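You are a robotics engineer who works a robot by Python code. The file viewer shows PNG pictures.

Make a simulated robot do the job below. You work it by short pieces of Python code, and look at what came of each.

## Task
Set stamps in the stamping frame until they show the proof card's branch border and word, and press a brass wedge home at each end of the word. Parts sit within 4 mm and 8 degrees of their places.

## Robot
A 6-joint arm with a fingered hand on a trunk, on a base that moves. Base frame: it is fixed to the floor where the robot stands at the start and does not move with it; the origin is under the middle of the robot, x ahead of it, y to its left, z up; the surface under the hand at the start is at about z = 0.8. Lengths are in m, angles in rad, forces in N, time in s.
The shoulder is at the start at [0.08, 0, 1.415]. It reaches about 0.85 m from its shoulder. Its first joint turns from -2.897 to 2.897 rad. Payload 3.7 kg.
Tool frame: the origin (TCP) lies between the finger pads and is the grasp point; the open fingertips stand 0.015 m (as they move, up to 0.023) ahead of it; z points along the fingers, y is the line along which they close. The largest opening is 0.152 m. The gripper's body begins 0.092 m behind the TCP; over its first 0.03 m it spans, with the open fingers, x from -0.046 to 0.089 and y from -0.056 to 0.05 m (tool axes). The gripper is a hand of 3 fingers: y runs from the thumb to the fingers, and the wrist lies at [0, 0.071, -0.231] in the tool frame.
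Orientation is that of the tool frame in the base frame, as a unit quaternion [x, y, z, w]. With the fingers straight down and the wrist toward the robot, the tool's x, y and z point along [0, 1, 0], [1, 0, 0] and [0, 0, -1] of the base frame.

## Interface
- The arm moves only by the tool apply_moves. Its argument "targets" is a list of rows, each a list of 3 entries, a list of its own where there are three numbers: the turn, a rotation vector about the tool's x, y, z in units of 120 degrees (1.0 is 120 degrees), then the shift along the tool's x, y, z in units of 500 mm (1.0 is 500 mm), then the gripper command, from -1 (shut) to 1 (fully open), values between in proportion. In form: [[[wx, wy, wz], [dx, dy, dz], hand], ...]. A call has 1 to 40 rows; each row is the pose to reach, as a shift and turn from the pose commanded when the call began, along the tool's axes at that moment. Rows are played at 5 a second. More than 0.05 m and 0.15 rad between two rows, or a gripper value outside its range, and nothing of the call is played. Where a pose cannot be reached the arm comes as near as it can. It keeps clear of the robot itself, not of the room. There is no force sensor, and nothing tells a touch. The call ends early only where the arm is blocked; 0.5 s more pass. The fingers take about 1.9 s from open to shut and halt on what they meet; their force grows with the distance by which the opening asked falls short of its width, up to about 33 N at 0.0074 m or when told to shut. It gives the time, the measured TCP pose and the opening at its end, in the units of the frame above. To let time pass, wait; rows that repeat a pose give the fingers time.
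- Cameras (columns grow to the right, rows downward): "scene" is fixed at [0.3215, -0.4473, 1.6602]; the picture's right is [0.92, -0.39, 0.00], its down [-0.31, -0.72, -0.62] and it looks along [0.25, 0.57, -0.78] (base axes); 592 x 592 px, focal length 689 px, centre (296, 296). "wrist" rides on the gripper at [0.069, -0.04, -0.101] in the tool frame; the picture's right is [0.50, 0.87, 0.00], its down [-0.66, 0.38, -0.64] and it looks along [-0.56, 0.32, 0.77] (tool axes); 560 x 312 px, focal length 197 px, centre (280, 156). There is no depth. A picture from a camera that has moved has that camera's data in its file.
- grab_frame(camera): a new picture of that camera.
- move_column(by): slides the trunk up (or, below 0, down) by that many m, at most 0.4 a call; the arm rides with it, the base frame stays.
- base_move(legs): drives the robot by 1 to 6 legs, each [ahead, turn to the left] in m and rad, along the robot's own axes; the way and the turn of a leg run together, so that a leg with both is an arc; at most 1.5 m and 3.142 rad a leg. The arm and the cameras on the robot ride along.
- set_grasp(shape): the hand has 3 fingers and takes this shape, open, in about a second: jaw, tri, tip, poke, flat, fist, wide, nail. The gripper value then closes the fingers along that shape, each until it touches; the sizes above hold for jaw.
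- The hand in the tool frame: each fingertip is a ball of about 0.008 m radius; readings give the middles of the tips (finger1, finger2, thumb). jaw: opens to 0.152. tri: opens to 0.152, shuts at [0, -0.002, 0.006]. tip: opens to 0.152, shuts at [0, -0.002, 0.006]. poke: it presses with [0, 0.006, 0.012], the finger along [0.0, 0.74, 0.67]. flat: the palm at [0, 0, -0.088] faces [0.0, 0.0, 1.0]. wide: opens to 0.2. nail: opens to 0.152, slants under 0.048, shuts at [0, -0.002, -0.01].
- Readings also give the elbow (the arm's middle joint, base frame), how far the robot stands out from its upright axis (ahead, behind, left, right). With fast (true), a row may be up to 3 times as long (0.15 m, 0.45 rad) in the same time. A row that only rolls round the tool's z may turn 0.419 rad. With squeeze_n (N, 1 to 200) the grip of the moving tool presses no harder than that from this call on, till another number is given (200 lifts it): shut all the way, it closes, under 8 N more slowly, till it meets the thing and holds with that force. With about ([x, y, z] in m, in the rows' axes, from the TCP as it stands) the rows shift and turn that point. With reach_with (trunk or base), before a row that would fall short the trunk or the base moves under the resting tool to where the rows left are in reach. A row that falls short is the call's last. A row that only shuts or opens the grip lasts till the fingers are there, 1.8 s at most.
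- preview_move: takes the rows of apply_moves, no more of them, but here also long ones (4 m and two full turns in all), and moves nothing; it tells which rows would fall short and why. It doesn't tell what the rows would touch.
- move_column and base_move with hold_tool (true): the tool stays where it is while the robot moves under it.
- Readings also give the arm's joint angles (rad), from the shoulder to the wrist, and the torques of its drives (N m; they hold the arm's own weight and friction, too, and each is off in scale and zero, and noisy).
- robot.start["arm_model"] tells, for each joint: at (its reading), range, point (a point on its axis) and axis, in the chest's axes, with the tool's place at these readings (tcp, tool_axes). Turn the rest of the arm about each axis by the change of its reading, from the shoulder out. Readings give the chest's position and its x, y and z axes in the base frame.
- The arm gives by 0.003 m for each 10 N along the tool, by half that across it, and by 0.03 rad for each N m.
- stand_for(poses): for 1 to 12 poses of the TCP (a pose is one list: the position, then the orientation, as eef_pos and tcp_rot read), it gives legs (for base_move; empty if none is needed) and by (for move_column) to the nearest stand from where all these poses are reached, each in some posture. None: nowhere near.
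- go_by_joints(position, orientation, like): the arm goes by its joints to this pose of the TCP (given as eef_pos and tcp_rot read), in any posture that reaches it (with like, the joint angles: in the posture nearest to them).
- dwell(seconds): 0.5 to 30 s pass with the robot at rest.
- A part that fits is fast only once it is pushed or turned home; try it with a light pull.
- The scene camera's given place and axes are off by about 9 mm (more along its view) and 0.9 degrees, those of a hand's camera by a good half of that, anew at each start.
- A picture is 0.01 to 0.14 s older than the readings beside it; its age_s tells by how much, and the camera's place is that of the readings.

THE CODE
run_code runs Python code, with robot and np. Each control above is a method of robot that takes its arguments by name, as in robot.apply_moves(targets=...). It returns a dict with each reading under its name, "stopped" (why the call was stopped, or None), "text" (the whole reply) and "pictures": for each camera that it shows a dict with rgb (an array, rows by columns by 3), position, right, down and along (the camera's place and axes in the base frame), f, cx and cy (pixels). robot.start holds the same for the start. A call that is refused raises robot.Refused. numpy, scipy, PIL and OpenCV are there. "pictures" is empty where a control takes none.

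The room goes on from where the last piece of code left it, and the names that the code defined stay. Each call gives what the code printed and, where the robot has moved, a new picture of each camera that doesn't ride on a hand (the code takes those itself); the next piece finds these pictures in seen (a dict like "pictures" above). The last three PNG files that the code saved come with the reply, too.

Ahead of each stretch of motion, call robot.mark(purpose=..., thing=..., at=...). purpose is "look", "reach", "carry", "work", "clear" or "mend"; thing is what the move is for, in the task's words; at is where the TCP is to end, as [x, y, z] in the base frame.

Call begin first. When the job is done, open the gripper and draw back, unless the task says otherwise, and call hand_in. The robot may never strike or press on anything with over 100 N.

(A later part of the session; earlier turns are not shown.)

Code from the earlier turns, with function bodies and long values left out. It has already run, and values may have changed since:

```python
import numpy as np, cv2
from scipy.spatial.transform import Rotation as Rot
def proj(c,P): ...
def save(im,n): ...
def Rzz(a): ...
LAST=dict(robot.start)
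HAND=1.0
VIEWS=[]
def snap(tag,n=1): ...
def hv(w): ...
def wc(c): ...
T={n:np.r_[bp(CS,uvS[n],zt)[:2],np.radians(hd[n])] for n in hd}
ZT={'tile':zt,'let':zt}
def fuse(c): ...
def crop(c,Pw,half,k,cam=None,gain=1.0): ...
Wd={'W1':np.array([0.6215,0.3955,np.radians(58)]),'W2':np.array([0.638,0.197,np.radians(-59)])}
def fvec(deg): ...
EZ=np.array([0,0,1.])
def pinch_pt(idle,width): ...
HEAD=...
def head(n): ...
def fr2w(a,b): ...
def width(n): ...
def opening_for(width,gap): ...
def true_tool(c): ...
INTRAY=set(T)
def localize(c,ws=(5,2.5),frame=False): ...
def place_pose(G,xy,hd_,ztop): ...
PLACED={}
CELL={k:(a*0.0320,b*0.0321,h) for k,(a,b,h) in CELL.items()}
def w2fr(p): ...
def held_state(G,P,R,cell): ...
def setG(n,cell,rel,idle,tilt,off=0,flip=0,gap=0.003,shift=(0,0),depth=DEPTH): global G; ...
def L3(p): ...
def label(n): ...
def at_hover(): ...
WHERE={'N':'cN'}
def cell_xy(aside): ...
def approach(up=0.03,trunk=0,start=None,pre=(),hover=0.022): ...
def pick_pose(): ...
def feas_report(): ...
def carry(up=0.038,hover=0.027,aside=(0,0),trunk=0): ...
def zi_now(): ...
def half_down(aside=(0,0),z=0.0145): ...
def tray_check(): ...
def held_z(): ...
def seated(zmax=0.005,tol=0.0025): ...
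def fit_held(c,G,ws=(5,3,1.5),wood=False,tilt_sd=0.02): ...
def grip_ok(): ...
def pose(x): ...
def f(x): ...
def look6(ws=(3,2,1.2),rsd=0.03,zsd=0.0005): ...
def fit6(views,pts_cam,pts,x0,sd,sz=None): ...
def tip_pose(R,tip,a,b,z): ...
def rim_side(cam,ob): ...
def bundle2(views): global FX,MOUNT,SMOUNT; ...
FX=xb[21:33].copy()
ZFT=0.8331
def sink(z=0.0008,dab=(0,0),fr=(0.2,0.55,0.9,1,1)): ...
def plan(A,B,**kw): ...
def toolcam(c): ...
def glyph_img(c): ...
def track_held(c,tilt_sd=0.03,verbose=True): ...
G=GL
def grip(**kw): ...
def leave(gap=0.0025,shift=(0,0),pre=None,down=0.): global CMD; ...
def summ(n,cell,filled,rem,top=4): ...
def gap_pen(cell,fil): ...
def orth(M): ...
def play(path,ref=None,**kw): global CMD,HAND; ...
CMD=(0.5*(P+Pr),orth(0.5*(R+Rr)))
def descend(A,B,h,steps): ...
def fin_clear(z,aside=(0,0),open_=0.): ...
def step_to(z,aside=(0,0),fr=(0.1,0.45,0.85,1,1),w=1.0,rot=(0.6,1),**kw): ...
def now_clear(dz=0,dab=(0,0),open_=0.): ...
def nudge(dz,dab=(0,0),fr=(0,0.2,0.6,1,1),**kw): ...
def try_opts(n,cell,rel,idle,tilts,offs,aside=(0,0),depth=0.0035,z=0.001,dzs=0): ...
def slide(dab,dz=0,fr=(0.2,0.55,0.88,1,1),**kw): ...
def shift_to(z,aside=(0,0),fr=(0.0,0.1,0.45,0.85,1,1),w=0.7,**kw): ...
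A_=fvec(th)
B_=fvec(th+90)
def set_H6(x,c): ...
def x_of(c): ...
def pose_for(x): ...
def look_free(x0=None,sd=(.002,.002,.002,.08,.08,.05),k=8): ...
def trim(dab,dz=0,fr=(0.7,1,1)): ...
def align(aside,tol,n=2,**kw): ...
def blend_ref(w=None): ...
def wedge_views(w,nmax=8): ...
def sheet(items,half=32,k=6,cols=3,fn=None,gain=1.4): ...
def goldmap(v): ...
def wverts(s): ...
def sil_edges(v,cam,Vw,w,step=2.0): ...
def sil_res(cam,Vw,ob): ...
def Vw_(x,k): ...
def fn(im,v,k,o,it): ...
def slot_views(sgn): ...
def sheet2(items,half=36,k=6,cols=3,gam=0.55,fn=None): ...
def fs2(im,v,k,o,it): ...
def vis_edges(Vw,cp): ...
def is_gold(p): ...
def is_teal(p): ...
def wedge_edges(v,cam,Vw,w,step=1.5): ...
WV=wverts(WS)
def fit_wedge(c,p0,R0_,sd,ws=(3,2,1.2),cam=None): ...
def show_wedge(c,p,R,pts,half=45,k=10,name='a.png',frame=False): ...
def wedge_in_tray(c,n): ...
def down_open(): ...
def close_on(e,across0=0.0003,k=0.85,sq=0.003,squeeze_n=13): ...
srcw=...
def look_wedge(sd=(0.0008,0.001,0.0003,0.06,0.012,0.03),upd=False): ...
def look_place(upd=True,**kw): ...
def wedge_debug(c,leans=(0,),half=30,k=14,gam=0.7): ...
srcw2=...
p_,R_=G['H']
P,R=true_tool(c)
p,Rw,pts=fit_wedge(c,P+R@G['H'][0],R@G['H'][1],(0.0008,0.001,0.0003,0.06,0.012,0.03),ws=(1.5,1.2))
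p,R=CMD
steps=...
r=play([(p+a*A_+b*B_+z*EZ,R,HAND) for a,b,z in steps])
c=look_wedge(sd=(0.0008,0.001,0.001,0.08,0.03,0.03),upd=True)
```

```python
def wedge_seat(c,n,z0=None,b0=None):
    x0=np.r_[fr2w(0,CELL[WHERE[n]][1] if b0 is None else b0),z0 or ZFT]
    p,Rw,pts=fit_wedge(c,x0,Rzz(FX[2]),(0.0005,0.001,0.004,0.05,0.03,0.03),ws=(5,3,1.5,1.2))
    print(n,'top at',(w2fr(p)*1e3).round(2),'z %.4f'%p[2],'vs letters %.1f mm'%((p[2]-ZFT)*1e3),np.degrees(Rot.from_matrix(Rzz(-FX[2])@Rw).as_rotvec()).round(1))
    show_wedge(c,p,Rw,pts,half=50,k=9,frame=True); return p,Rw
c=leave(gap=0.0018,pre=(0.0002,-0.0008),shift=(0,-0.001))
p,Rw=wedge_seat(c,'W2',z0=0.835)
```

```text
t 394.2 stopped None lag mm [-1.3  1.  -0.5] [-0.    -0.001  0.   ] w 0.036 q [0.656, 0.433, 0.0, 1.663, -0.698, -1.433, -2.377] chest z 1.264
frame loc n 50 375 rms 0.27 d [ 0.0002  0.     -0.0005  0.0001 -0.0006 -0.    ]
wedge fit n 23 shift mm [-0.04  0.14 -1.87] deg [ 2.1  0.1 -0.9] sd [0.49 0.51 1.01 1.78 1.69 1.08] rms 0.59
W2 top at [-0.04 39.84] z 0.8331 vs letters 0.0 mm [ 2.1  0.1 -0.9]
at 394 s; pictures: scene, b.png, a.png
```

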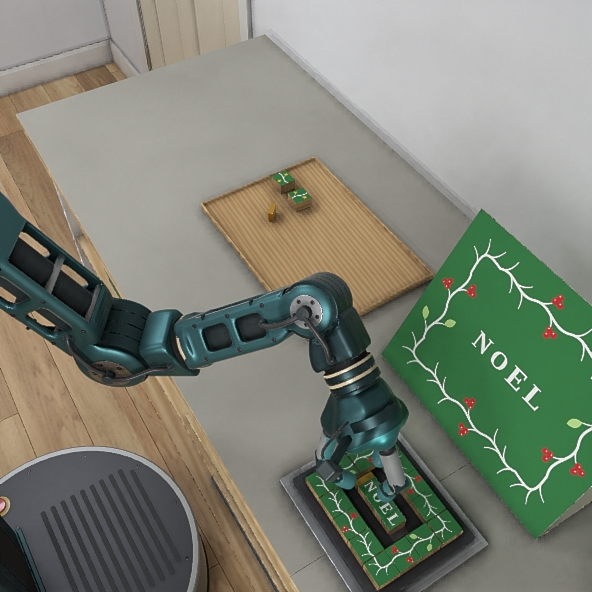

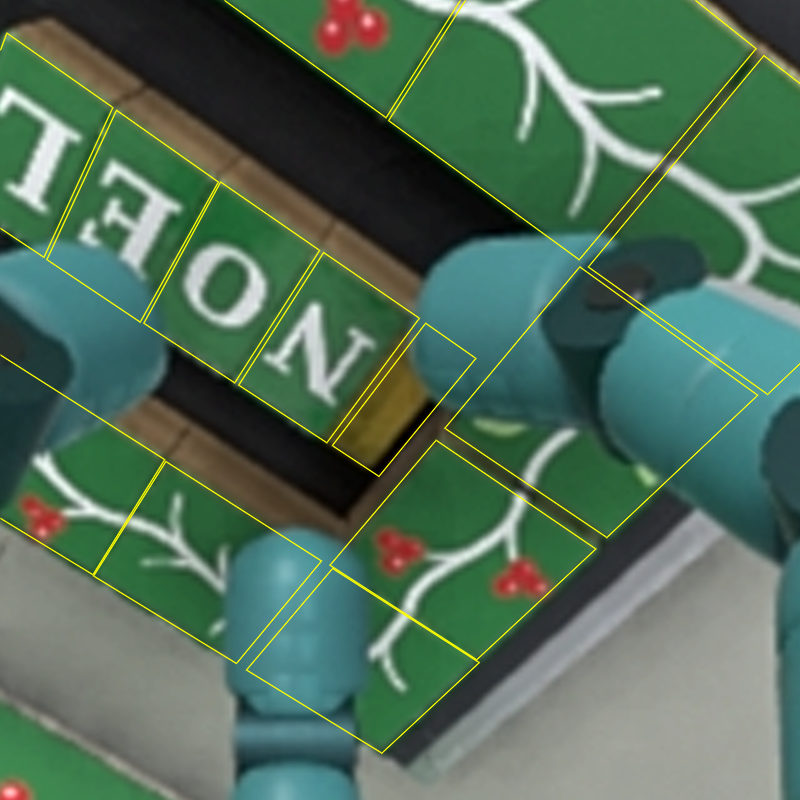

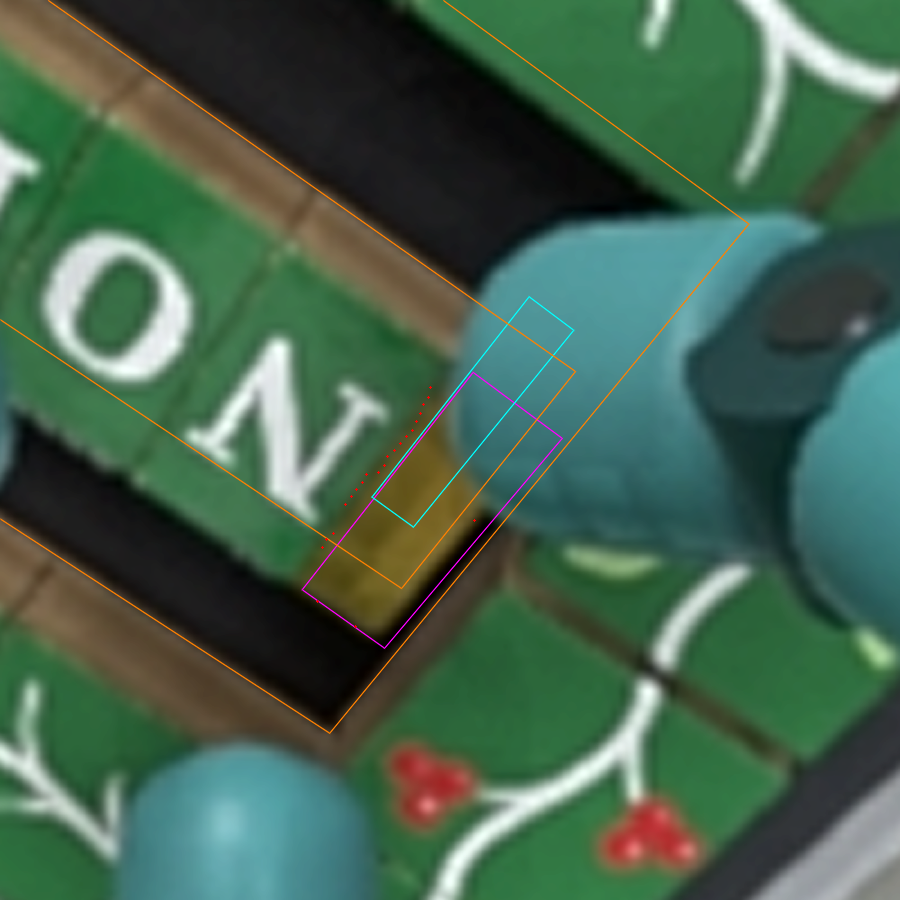

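```python
PLACED['W2']=np.r_[fr2w(0,0.0388),FX[2]]; CELL['wR']=(0,-0.0386,0); HEAD['W1']=0
setG('W1','wR',270,'th',14,depth=0.0034); tray_check(); feas_report()
c=approach(up=0.008); e=wedge_in_tray(c,'W1')
```

```text
not fully seen in place: {}
pick 0 ([-0.46, 0.54, 0.0, 1.35, -0.86, -1.48, -2.04], True, [0.26, 0.789, 0.99])
pick 0.04 ([-0.46, 0.58, 0.0, 1.45, -0.86, -1.57, -2.14], True, [0.267, 0.829, 0.997])
place 0 ([0.78, 0.57, 0.0, 1.33, -0.67, -1.22, -2.32], True, [0.103, 0.795, 0.995])
place 0.04 ([0.78, 0.6, 0.0, 1.42, -0.65, -1.33, -2.41], True, [0.123, 0.835, 1.003])
tray {} frame {'B3': -2.8, 'F2': -2.8, 'L': 1.1, 'P2': -3.9, 'P1': -3.5}
plan rows 16 card 0.047 low(mid) 0.826 elbow 0.970 bad [] qend [-0.46  0.56  0.    1.4  -0.86 -1.53 -2.1 ]
t 397.8 stopped None lag mm [2.  0.5 1.9] [-0.    -0.001 -0.001] w 0.0377 q [-0.457, 0.562, 0.0, 1.403, -0.857, -1.532, -2.101] chest z 1.2641
localize n 53 rms 0.42 d [ 0.0002  0.0001 -0.0001 -0.0004 -0.0003  0.0005]
hover offset mm [ 1.1  0.1 23.9] rot [ 0.0008  0.0005 -0.0002]
wedge fit n 51 shift mm [ 0.09  0.08 -0.09] deg [ 0.   0.  -0.2] sd [0.24 0.12 0.29 0.11 0.11 0.5 ] rms 0.67
pinch off: along 0.57 across -0.91 up 23.92 yaw [0.001 0.001 0.002]
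at 398 s; pictures: scene, a.png, b.png
```

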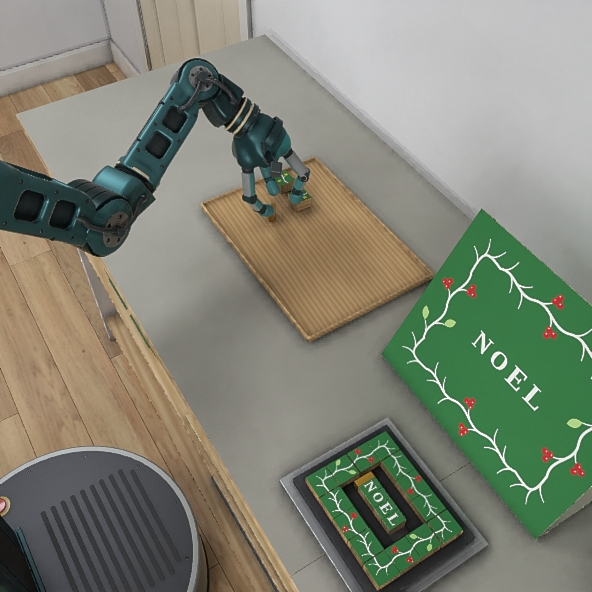

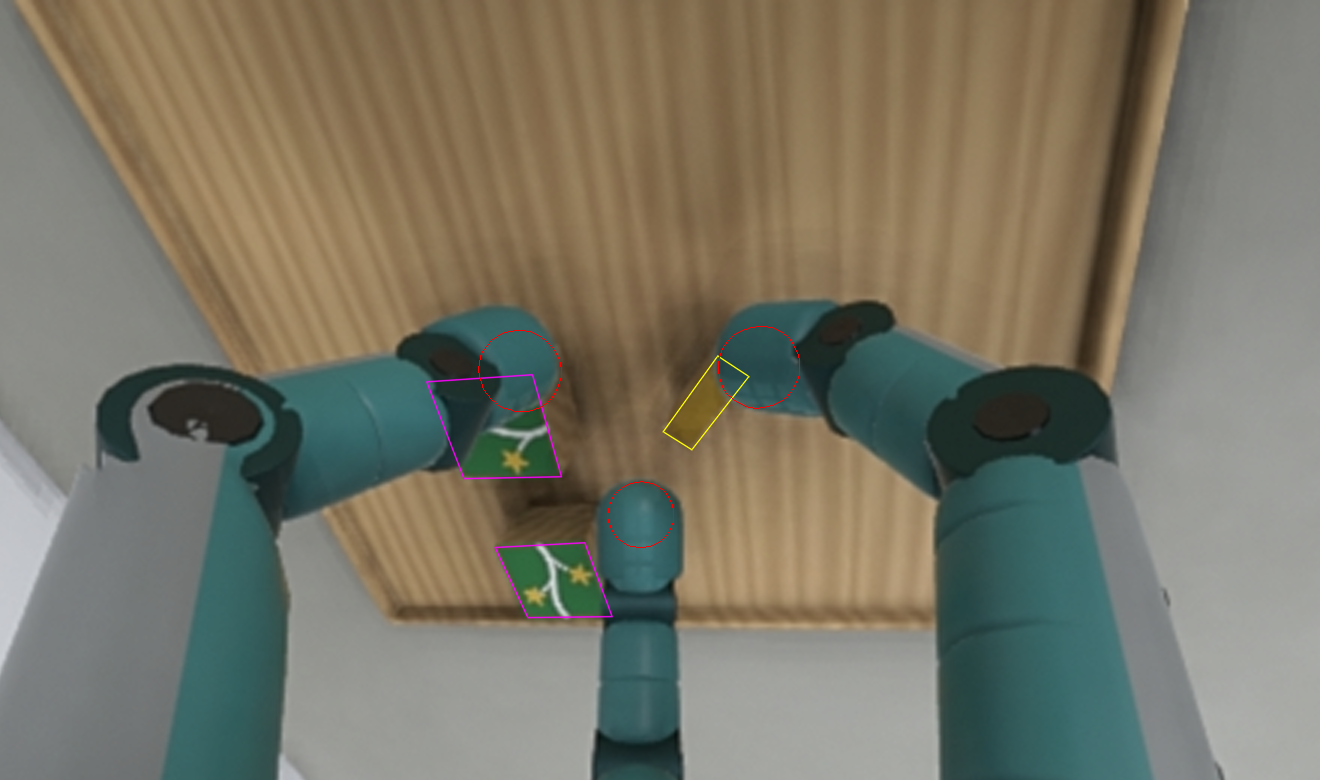

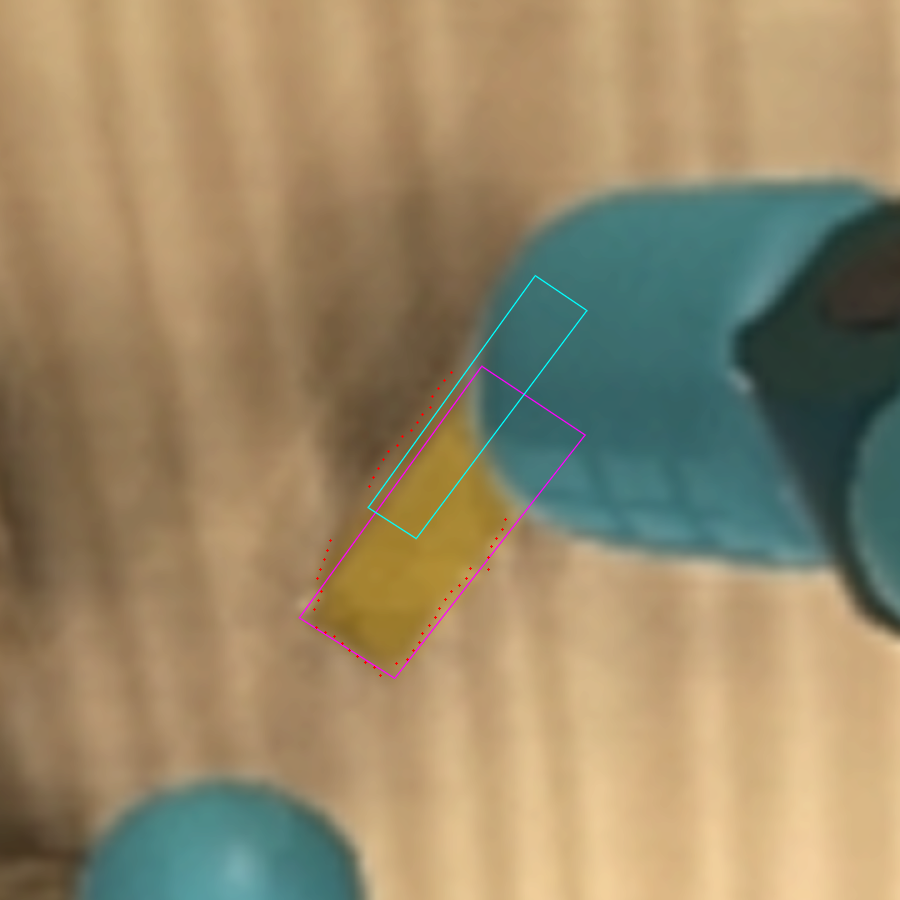

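```python
def down_open(w=0.4,across=0.0008):
    P,R=true_tool(VIEWS[-1]); gp,gR=pick_pose(); gp=gp+across*fvec(head(G['n'])+90)
    r=play(descend((P,R),(gp,gR),HAND,(0.8,0.45,0.15,0.02,0)),ref=blend_ref(w))
    c=fuse(snap(G['n']+' around',2)); localize(c); return c,wedge_in_tray(c,G['n'])
c,e=down_open()
if abs(e[2])<0.0013 and np.linalg.norm(e[:2])<0.003: c=close_on(e,across0=0.0008)
```

```text
t 399.1 stopped None lag mm [ 1.9 -0.5 -0.2] [-0.001 -0.001 -0.003] w 0.0377 q [-0.459, 0.543, 0.0, 1.346, -0.862, -1.484, -2.04] chest z 1.2641
localize n 73 rms 0.45 d [ 0.0003 -0.0001 -0.0004 -0.0007 -0.0002  0.0003]
wedge fit n 96 shift mm [-0.09 -0.02  0.07] deg [ 0.  -0.   0.2] sd [0.22 0.07 0.27 0.11 0.11 0.26] rms 0.42
pinch off: along 0.19 across 0.63 up -0.01 yaw [ 0.002  0.001 -0.002]
t 400.5 stopped None lag mm [ 1.2 -0.5  0.4] [-0.    -0.001 -0.003] w 0.028 q [-0.459, 0.543, 0.0, 1.347, -0.86, -1.485, -2.04] chest z 1.2641
[[0.0213, 0.0119, 0.0074], [-0.0212, 0.0126, 0.0077], [-0.0006, -0.0229, 0.0058]]
localize n 67 rms 0.46 d [ 0.0004  0.     -0.0004 -0.0009  0.0001 -0.0001]
wedge fit n 86 shift mm [ 0.46 -0.64  0.11] deg [-0.2 -0.4  0.5] sd [0.24 0.09 0.29 0.36 0.53 0.34] rms 0.39
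pinch in wedge axes mm [-0.5  1.5 -3. ]
at 401 s; pictures: scene, b.png
```

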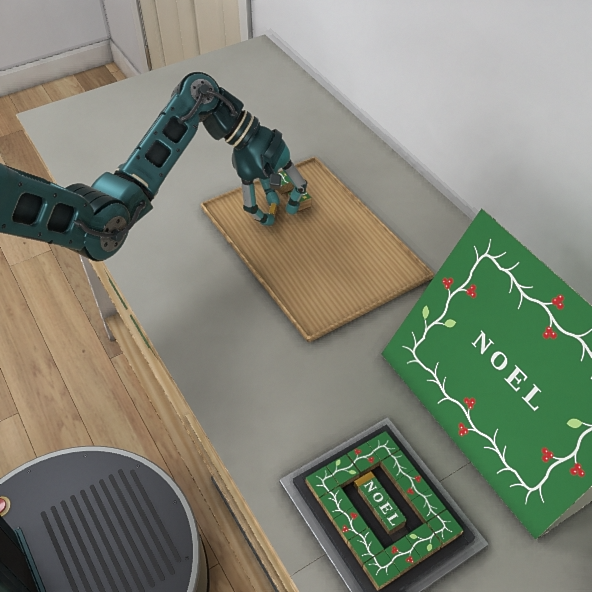

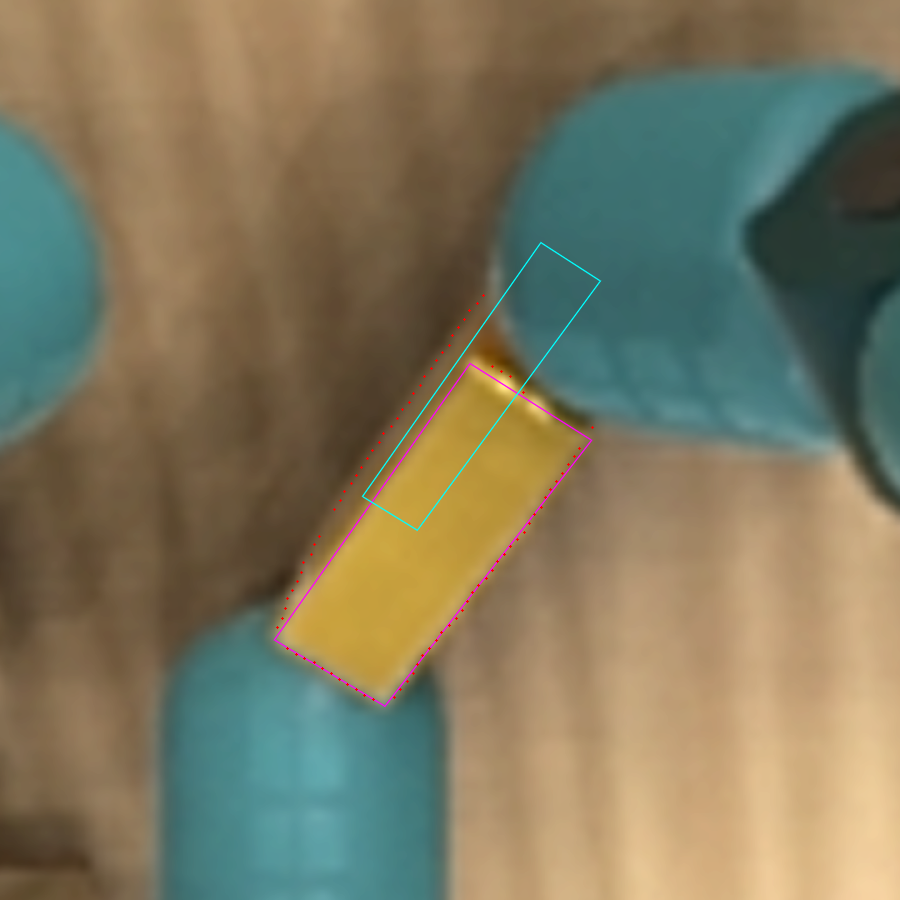

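```python
c=carry(hover=0.027,aside=(0,0)); save(wedge_debug(c,(None,0)),'b.png')
```

```text
plan rows 19 card 0.046 low(mid) 0.828 elbow 0.991 bad [] qend [ 0.78  0.59  0.    1.39 -0.66 -1.3  -2.38]
t 404.8 stopped None lag mm [-2.9 -1.4 -1.8] [ 0.006 -0.     0.005] w 0.0288 q [0.787, 0.583, 0.0, 1.4, -0.66, -1.297, -2.377] chest z 1.2641
frame loc n 54 319 rms 0.29 d [ 0.0003  0.0002 -0.0003 -0.0015  0.0018 -0.0003]
wedge not seen
stamp vs cell: top mm [-3.31 -0.65] foot mm [-3.27 -0.71] ztop 0.8591 turn -0.12 lean 0.21
[('N', [0.1, 26.7]), ('O', [0.1, 9.7]), ('E', [0.3, -7.0]), ('L', [0.1, -23.9])]
at 405 s; pictures: scene, a.png, b.png
```

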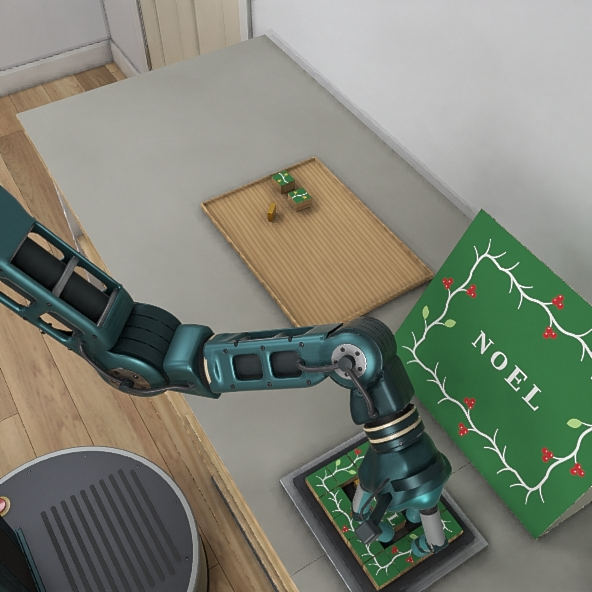

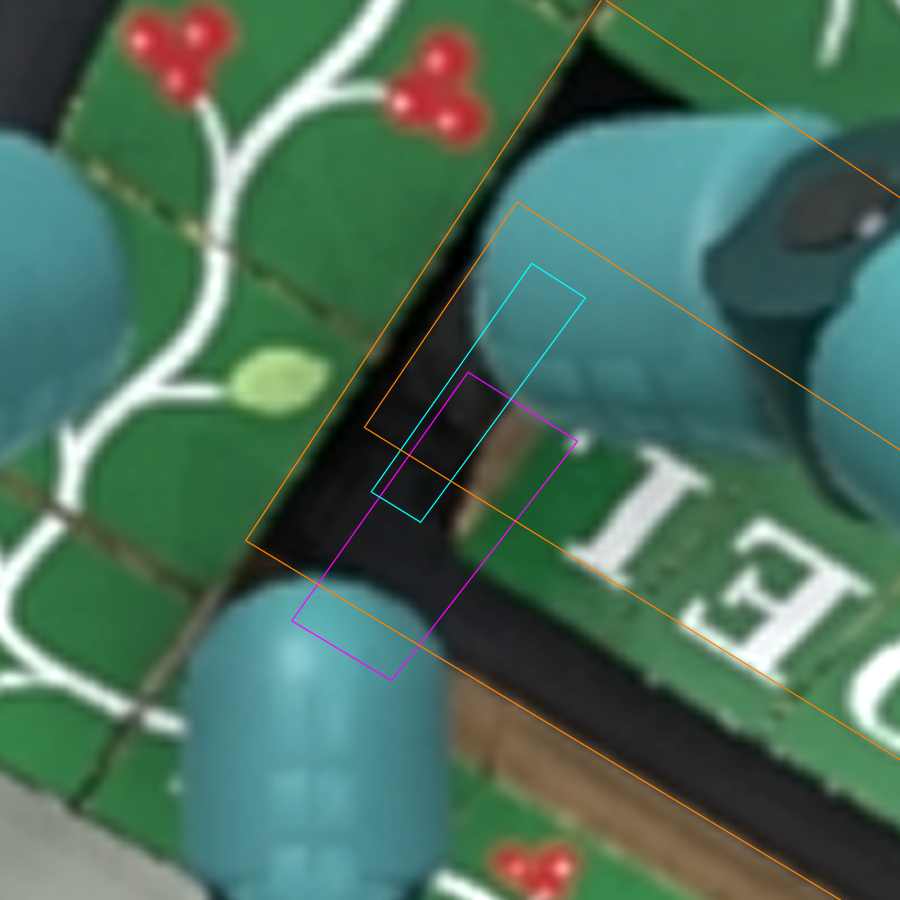

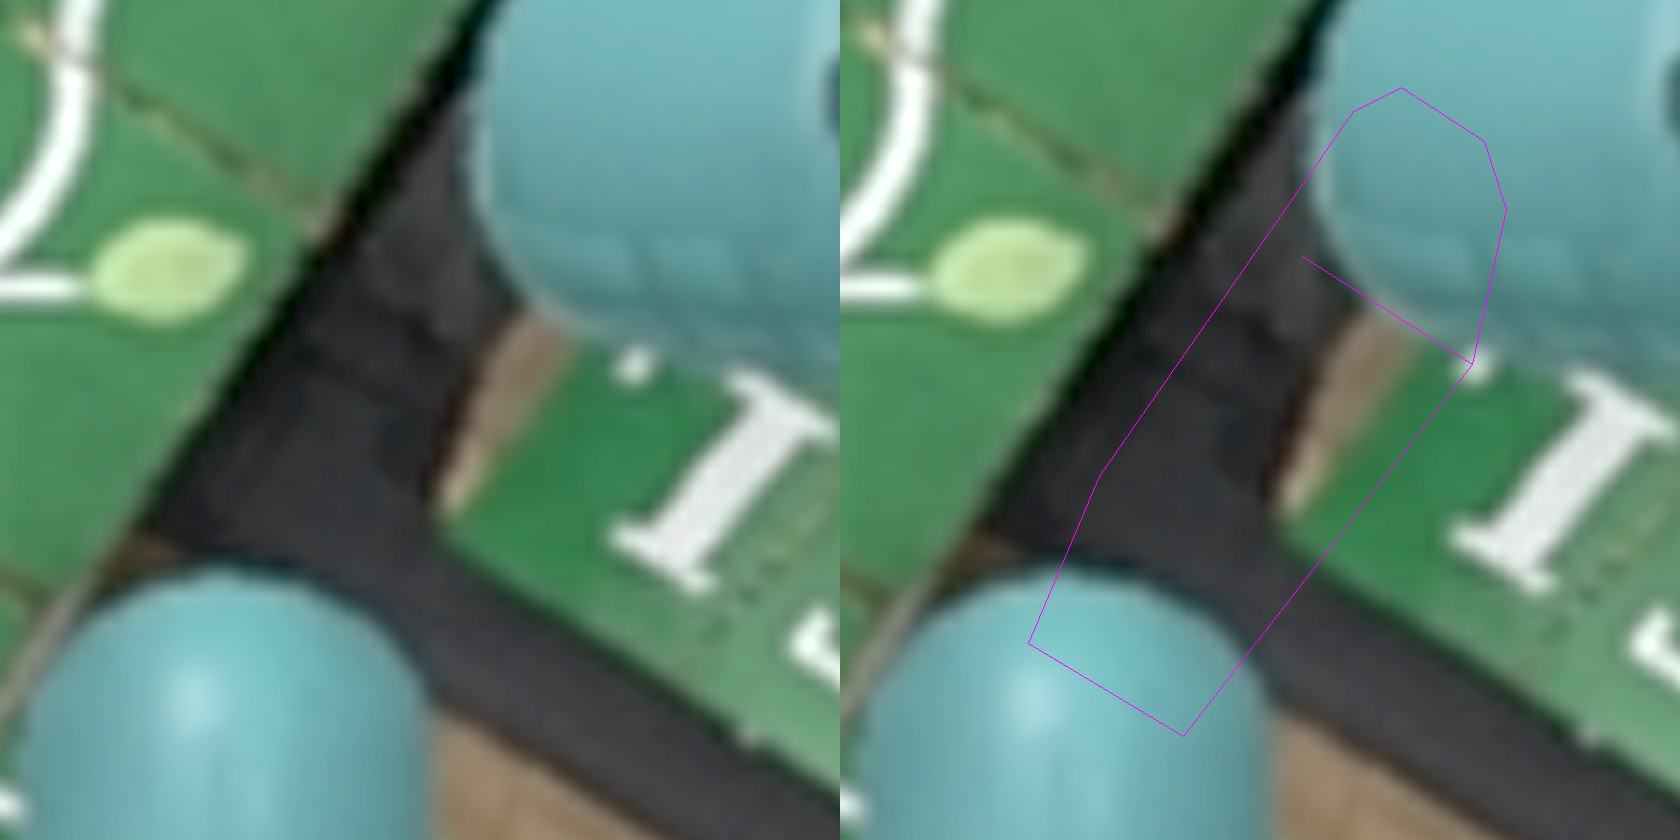

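```python
import inspect
for c in VIEWS:
    if c['tag'].startswith('W') or 'grip' in c['tag']:
        t=c['tips']; d=[np.linalg.norm(t[i]-t[j])*1e3 for i,j in((0,1),(0,2),(1,2))]
        print(c['tag'],np.round(d,1),t[0].round(4))
print(opening_for(0.0257,0),opening_for(0.0257,0.003))
print(LAST['fingertips'],LAST['grip_width'])
cs=[c for c in VIEWS if c['tag'] in('W1 grip','W2 grip')]
ims=[]
for c in cs:
    P,R=true_tool(c); im,_=crop(c,P+R@pinch_pt('th',0.0257),45,7,cam=wc(c)); ims.append(im)
save(np.hstack(ims),'a.png')
sc=dict(robot.grab_frame(camera='scene')['pictures']['scene'],scene=True)
im,_=crop(sc,np.r_[Wd['W1'][:2],0.82],40,10); save(im,'b.png')
```

```text
N grip [42.  40.5 40.3] [0.021  0.0126 0.0071]
O grip [31.5 37.9 31.4] [0.0192 0.0108 0.0049]
O grip2 [31.5 37.9 31.4] [0.0192 0.0108 0.0049]
C2 grip [45.7 45.5 44.9] [0.0227 0.0138 0.0072]
E grip [41.8 40.5 40.6] [0.0211 0.0121 0.0071]
C4 grip [37.5 42.6 39.6] [0.0209 0.011  0.0044]
B3 grip [38.1 44.3 37.9] [0.0224 0.0129 0.0051]
F2 grip [47.1 46.7 44.8] [0.024  0.0147 0.0064]
L grip [33.7 33.7 38.7] [0.0139 0.0081 0.0044]
B1 grip [38.8 38.2 43.2] [0.0159 0.0086 0.003 ]
B4 grip [45.5 44.9 44.5] [0.0226 0.0141 0.0066]
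P2 grip [37.6 44.3 37.4] [0.0222 0.0122 0.0063]
P1 grip [47.  45.4 44. ] [0.0236 0.0139 0.0067]
P4 grip [33.5 42.7 31.8] [0.0217 0.0133 0.0044]
P3 grip [33.1 41.5 34.6] [0.0208 0.0111 0.0042]
C3 grip [45.6 45.1 46.3] [0.0224 0.0128 0.0064]
C1 grip [45.6 42.6 41.9] [0.0229 0.0121 0.0059]
B2 grip [33.3 34.8 42.6] [0.0124 0.0073 0.0014]
F1 grip [47.1 46.  46.5] [0.0228 0.0132 0.0069]
W2 hover [48.6 49.3 49.3] [0.0242 0.0144 0.0068]
W2 around [48.6 49.3 49.3] [0.0242 0.0144 0.0068]
W2 grip [40.8 41.2 40. ] [0.0201 0.0124 0.007 ]
W2 place [40.5 41.3 39.6] [0.0205 0.0123 0.0063]
W2 place [40.  39.9 39.6] [0.02   0.0109 0.0057]
W2 place [40.  39.9 39.6] [0.02   0.0109 0.0057]
W2 set [46.5 46.  46.1] [0.0233 0.013  0.0062]
W1 hover [47.5 47.3 46.1] [0.0243 0.0139 0.0058]
W1 around [47.5 47.3 46.1] [0.0243 0.0139 0.0058]
W1 grip [42.5 41.1 41.1] [0.0213 0.0119 0.0074]
W1 place [39.5 39.7 38.8] [0.0197 0.0112 0.0062]
0.03215242494226328 0.03908083140877598
[[0.0197, 0.0112, 0.0062], [-0.0198, 0.0108, 0.0059], [-0.0006, -0.0229, 0.0058]] 0.0288
at 405 s; pictures: a.png, b.png
```

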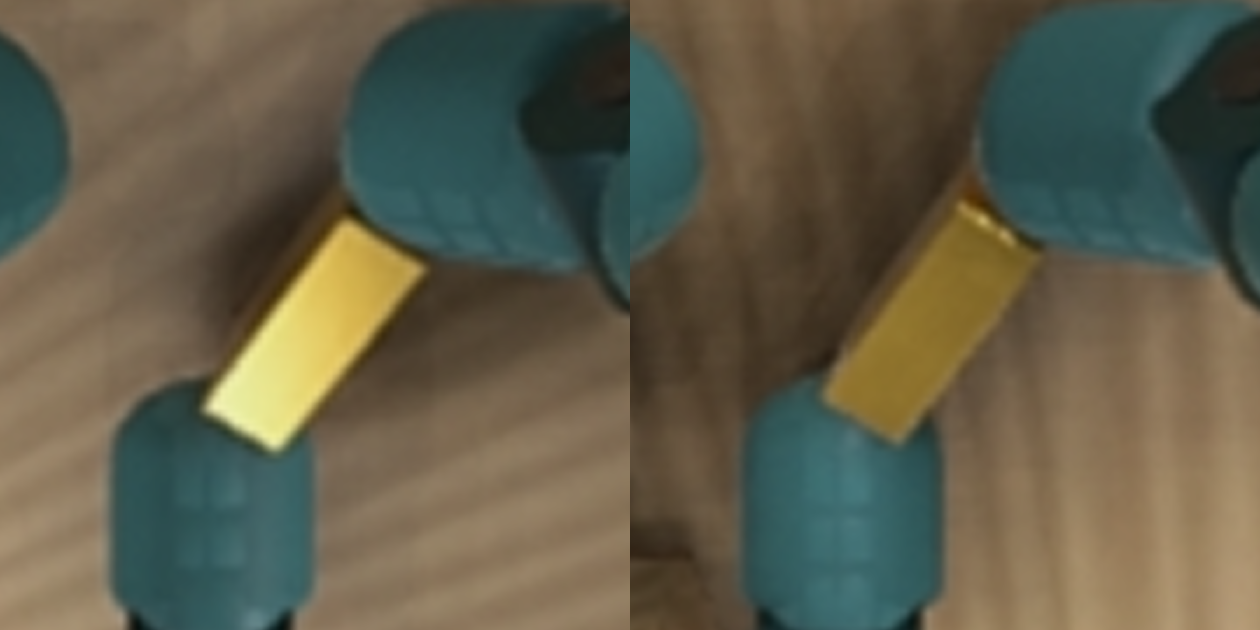

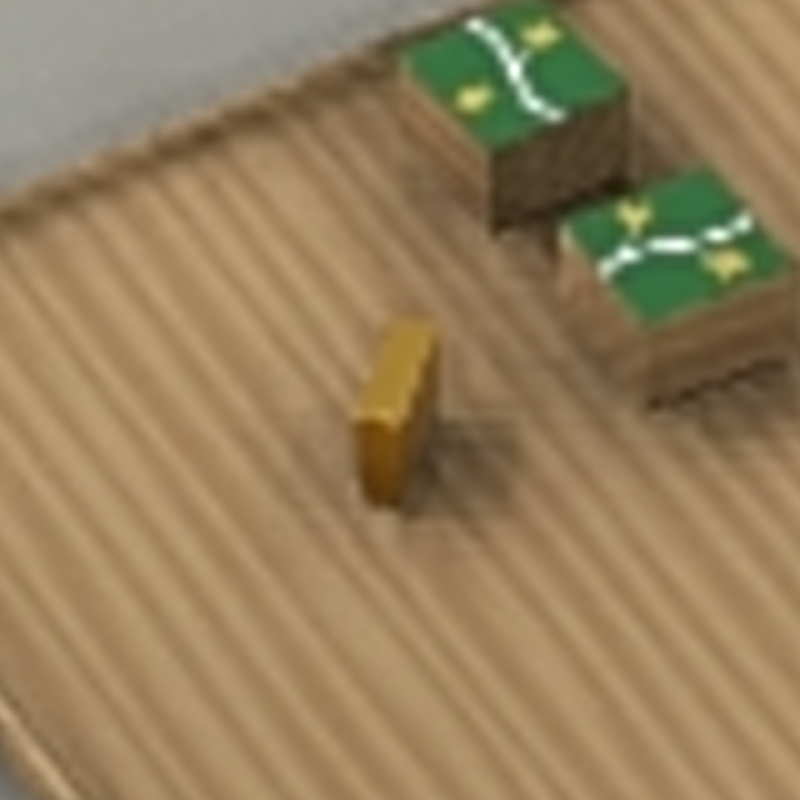

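```python
setG('W1','wR',270,'th',14,depth=0.0042,gap=0.0035)
gp,gR=pick_pose(); ho=hv(opening_for(width('W1'),G['gap']))
B=(gp+0.022*EZ,gR)
path,bad=plan(CMD,B,up=0.022,down=0.012,h0=HAND,h1=ho)
print(len(path),bad,[round(p[2],3) for p,_,_ in path])
assert not bad and len(path)<=40
robot.mark(purpose='mend',thing=label('W1'),at=L3(gp))
r=play(path); assert r['stopped'] is None
c=at_hover(); e=wedge_in_tray(c,'W1'); print(Wd['W1'])
```

```text
plan rows 18 card 0.045 low(mid) 0.825 elbow 0.993 bad [] qend [-0.46  0.56  0.    1.4  -0.86 -1.53 -2.1 ]
19 [] [np.float64(0.869), np.float64(0.881), np.float64(0.884), np.float64(0.882), np.float64(0.88), np.float64(0.879), np.float64(0.878), np.float64(0.878), np.float64(0.878), np.float64(0.878), np.float64(0.877), np.float64(0.876), np.float64(0.874), np.float64(0.872), np.float64(0.869), np.float64(0.865), np.float64(0.857), np.float64(0.854), np.float64(0.854)]
t 408.7 stopped None lag mm [-0.7  1.   1.9] [-0.001 -0.003  0.002] w 0.0385 q [-0.463, 0.557, 0.0, 1.408, -0.86, -1.534, -2.096] chest z 1.2641
localize n 54 rms 0.37 d [ 0.0001  0.0002 -0.0001 -0.0005 -0.0003  0.0002]
hover offset mm [-0.9  1.4 23.5] rot [ 0.0025 -0.0006 -0.0012]
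wedge fit n 50 shift mm [0.95 0.5  0.02] deg [ 0.   0.  -0.5] sd [0.26 0.1  0.29 0.11 0.11 0.47] rms 0.66
pinch off: along -0.31 across 1.02 up 23.54 yaw [ 0.003 -0.001  0.007]
[0.62261688 0.39685759 0.97957205]
at 409 s; pictures: scene, a.png, b.png
```

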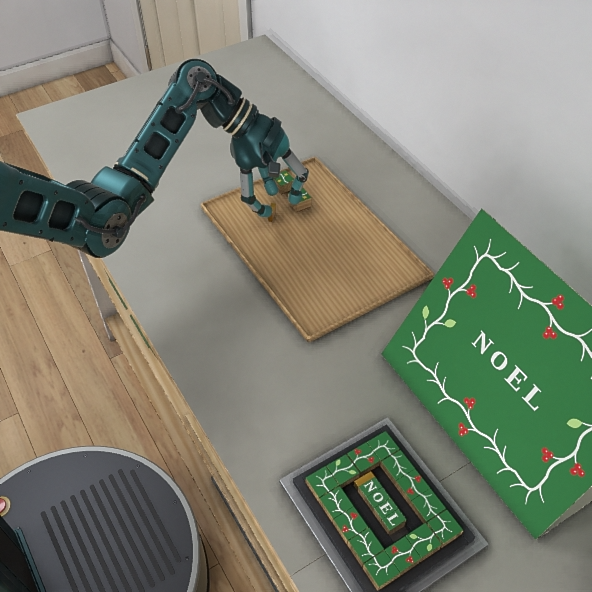

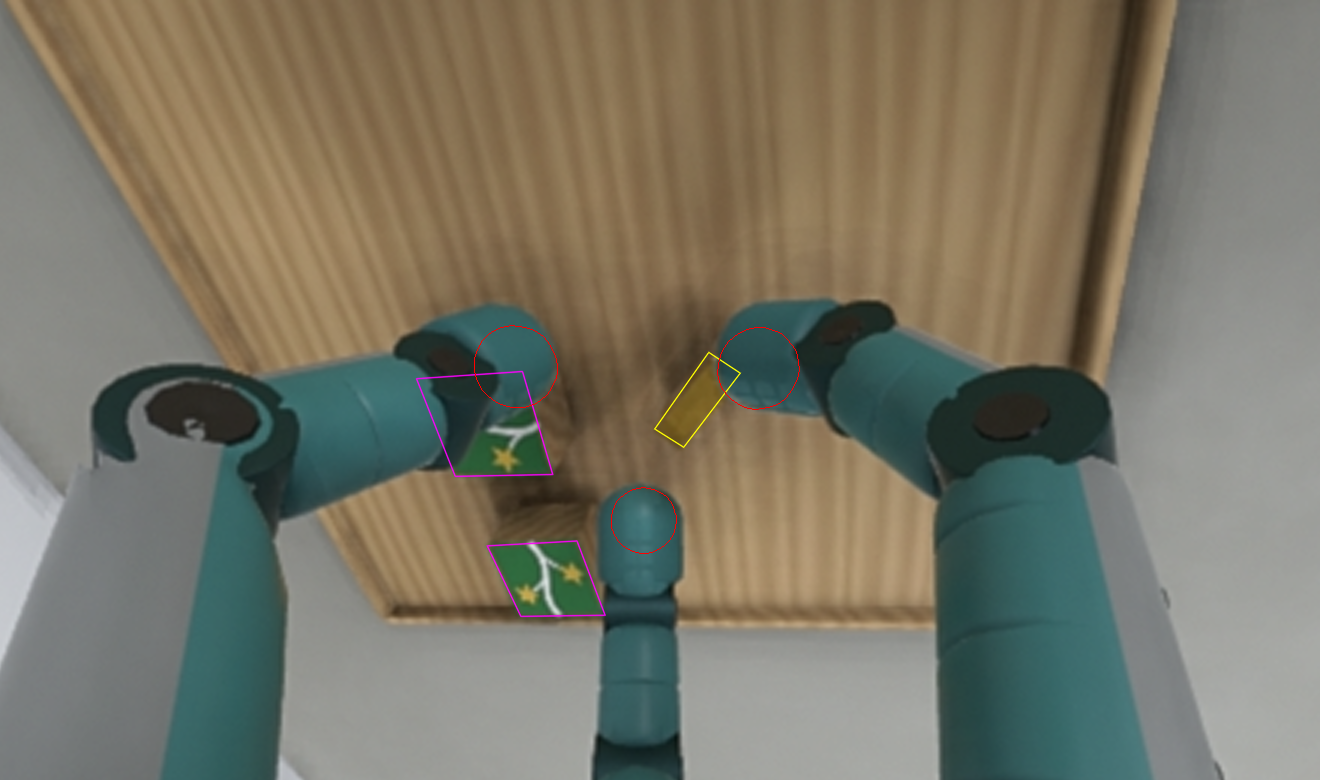

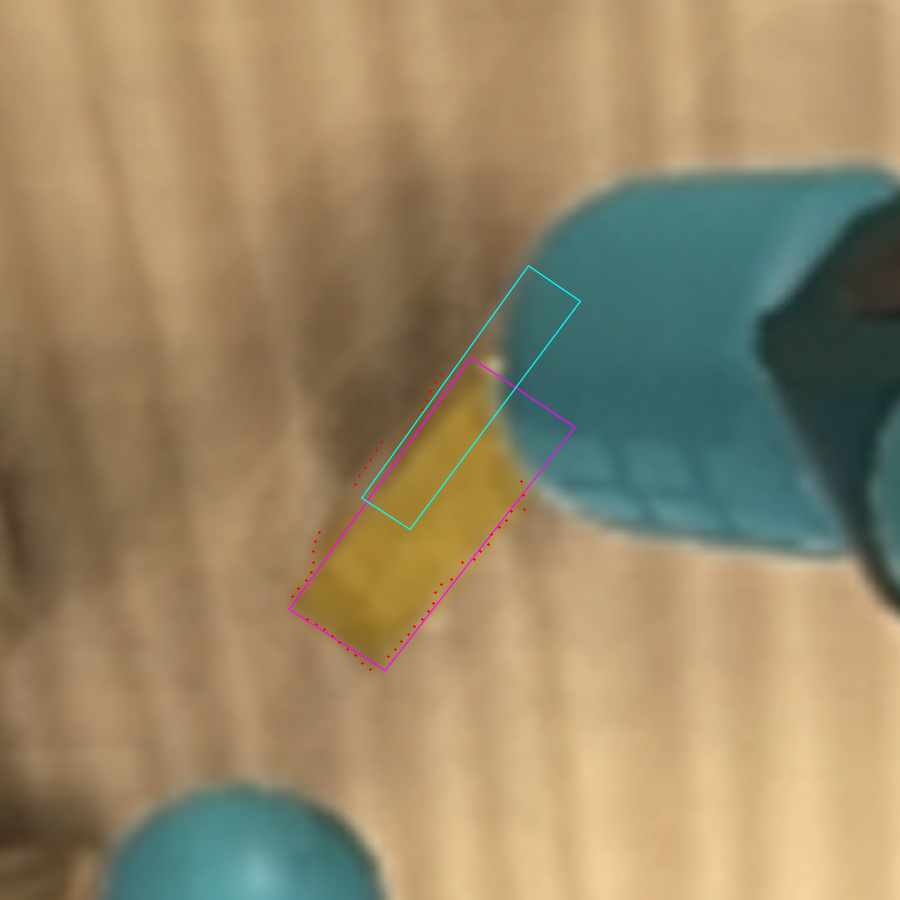

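```python
gp,gR=pick_pose(); tips=np.array(LAST['fingertips'])
for t in tips:
    w_=gp+gR@t; print(w_.round(4),[ (s,round(float(np.linalg.norm(w_[:2]-T[s][:2]))*1e3,1)) for s in INTRAY], {k:v for k,v in ZT.items()})
```

```text
[0.6077 0.3782 0.8225] [('S2', 77.6), ('S1', 104.6)] {'tile': np.float64(0.8288583136252967), 'let': np.float64(0.8287028701198967), 'wed': np.float64(0.8275425107128168)}
[0.634  0.4189 0.8224] [('S2', 47.8), ('S1', 56.4)] {'tile': np.float64(0.8288583136252967), 'let': np.float64(0.8287028701198967), 'wed': np.float64(0.8275425107128168)}
[0.6544 0.375  0.8329] [('S2', 40.2), ('S1', 87.9)] {'tile': np.float64(0.8288583136252967), 'let': np.float64(0.8287028701198967), 'wed': np.float64(0.8275425107128168)}
at 409 s; pictures: none, as the robot has not moved
```

```python
c,e=down_open(w=0.4,across=0.0)
print(LAST['fingertips'])
h=head('W1'); gp,gR=pick_pose(); print('tool y . across',gR[:,1]@fvec(h+90))
```

```text
t 410.0 stopped None lag mm [-0.   0.3  0.6] [-0.001 -0.002  0.003] w 0.0385 q [-0.461, 0.545, 0.0, 1.342, -0.867, -1.487, -2.03] chest z 1.2641
localize n 74 rms 0.46 d [ 0.0005 -0.     -0.0007 -0.0012 -0.0006 -0.0003]
wedge fit n 103 shift mm [0.06 0.49 0.17] deg [ 0.  -0.  -1.9] sd [0.21 0.07 0.27 0.11 0.11 0.29] rms 0.61
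pinch off: along -0.31 across -0.34 up 0.29 yaw [ 0.002 -0.002  0.031]
[[0.0238, 0.0142, 0.0063], [-0.0247, 0.015, 0.0062], [0.0004, -0.0277, 0.0061]]
tool y . across 0.9702957262759965
at 410 s; pictures: scene, b.png
```

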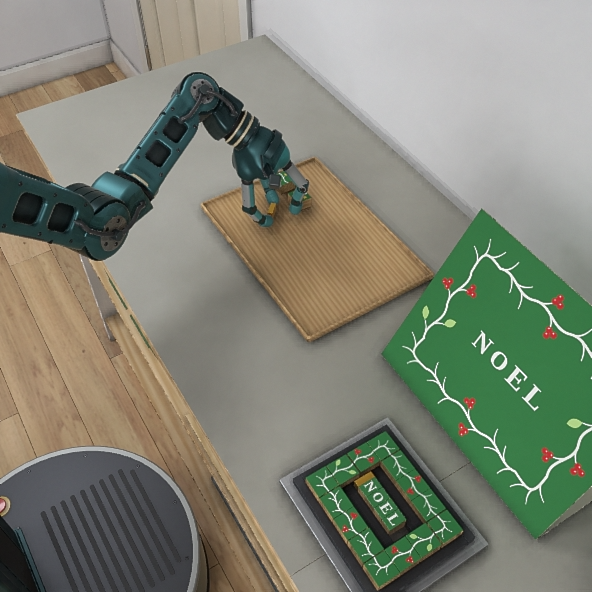

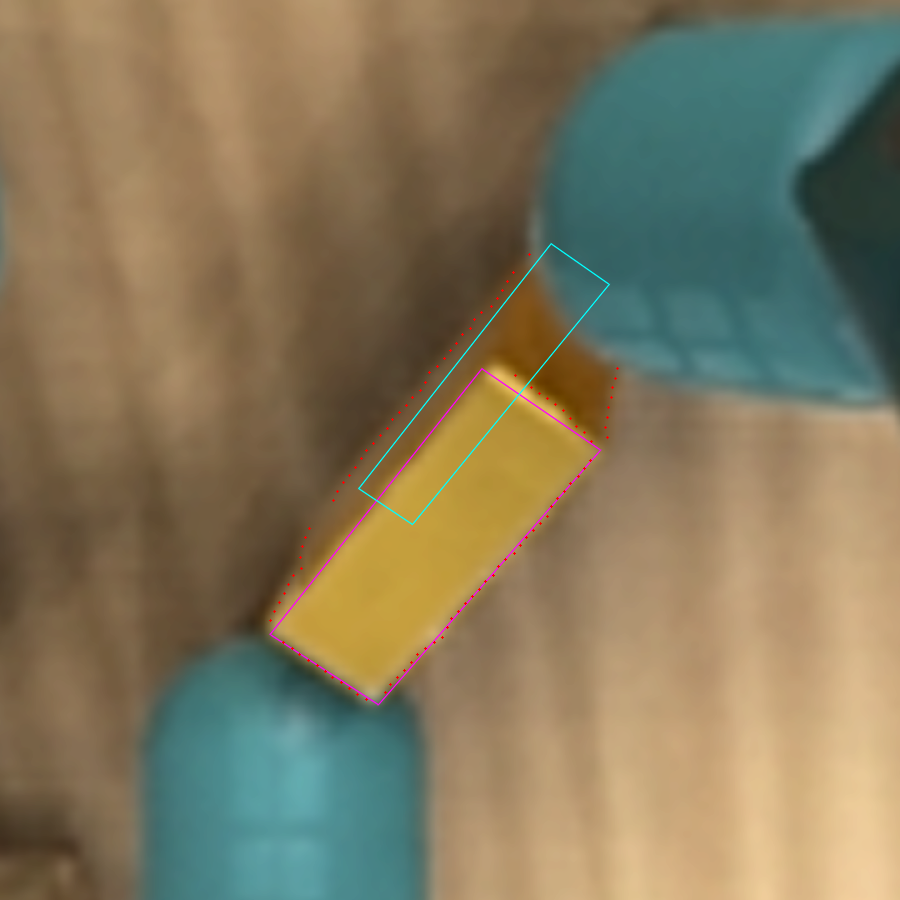

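```python
c=close_on(e,across0=-0.0003,sq=0.0052,squeeze_n=18)
t=np.array(LAST['fingertips']); print(np.linalg.norm(t[0]-t[1]))
```

```text
t 411.3 stopped None lag mm [-0.1  0.4  0.4] [-0.001 -0.002  0.003] w 0.0262 q [-0.461, 0.545, 0.0, 1.342, -0.867, -1.487, -2.028] chest z 1.2641
[[0.0204, 0.0124, 0.0082], [-0.0205, 0.0112, 0.0066], [-0.0004, -0.0206, 0.0061]]
localize n 66 rms 0.48 d [ 0.0004 -0.     -0.0006 -0.0012 -0.0004 -0.0006]
wedge fit n 81 shift mm [ 0.07 -0.73  0.01] deg [ 0.4 -0.2 -1.2] sd [0.22 0.09 0.28 0.39 0.48 0.36] rms 0.39
pinch in wedge axes mm [-0.3  0.4 -4. ]
0.04094887055829501
at 411 s; pictures: scene, b.png
```

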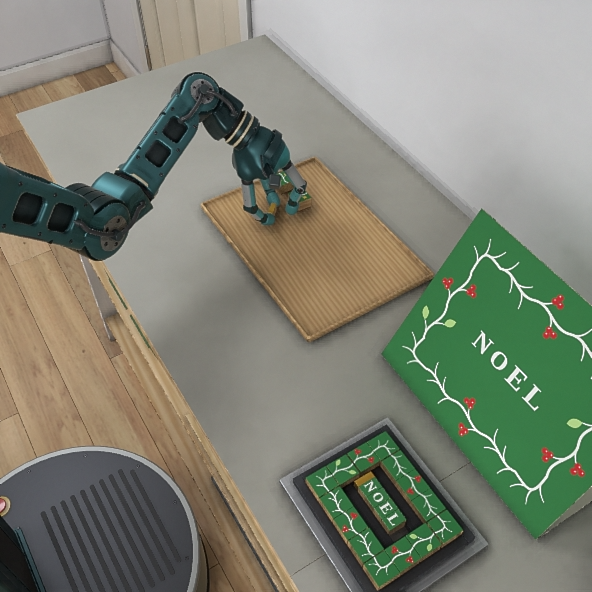

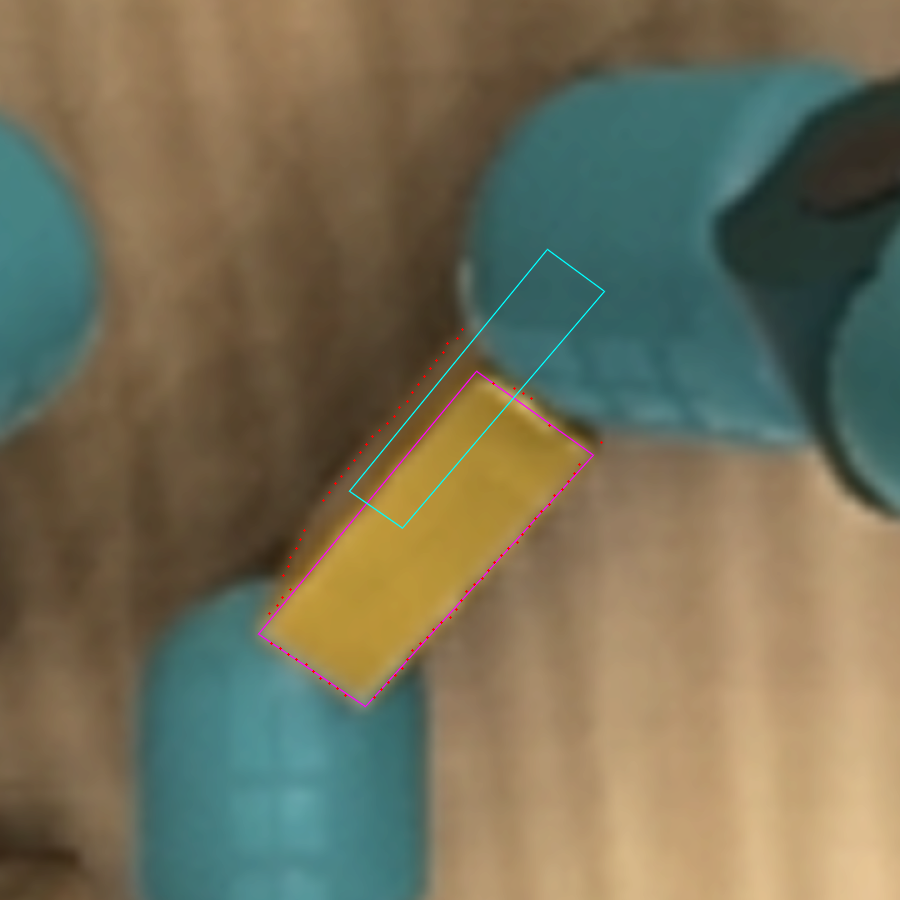

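```python
xy,hd_=cell_xy((0,0)); B=place_pose(G,xy,hd_,ZFT+0.027)
robot.mark(purpose='carry',thing=label('W1'),at=L3(B[0]-0.02*EZ))
p,R=CMD
r=play([(p+z*EZ,R,HAND) for z in(0.002,0.007,0.014,0.02)]); print(r['fingertips'])
c=fuse(snap('W1 lifted',2)); P,R=localize(c); p_,R_=G['H']
p,Rw,pts=fit_wedge(c,P+R@p_,R@R_,(0.0008,0.001,0.001,0.06,0.012,0.03),ws=(2.5,1.5,1.2)); show_wedge(c,p,Rw,pts,name='b.png')
print('top z',p[2],'pinch in wedge axes',((Rw.T@(P+R@G['pv']-p))*1e3).round(1), np.degrees(Rw[:,2]).round(1))
```

```text
t 412.5 stopped None lag mm [-0.1  0.4  1. ] [-0.    -0.001  0.002] w 0.0262 q [-0.461, 0.555, 0.0, 1.401, -0.864, -1.532, -2.082] chest z 1.2641
[[0.0198, 0.0107, 0.007], [-0.0191, 0.0109, 0.0056], [-0.0004, -0.0206, 0.0061]]
localize n 47 rms 0.48 d [ 0.0002 -0.0003 -0.0005 -0.0005 -0.0005  0.0006]
wedge fit n 77 shift mm [-0.64 -0.52  0.71] deg [ 0.6 -0.8  0.1] sd [0.41 0.17 0.64 0.48 0.57 0.41] rms 0.45
top z 0.8488698630968874 pinch in wedge axes [ 0.3  0.9 -4.7] [ 0.2 -1.3 57.3]
at 413 s; pictures: scene, b.png
```

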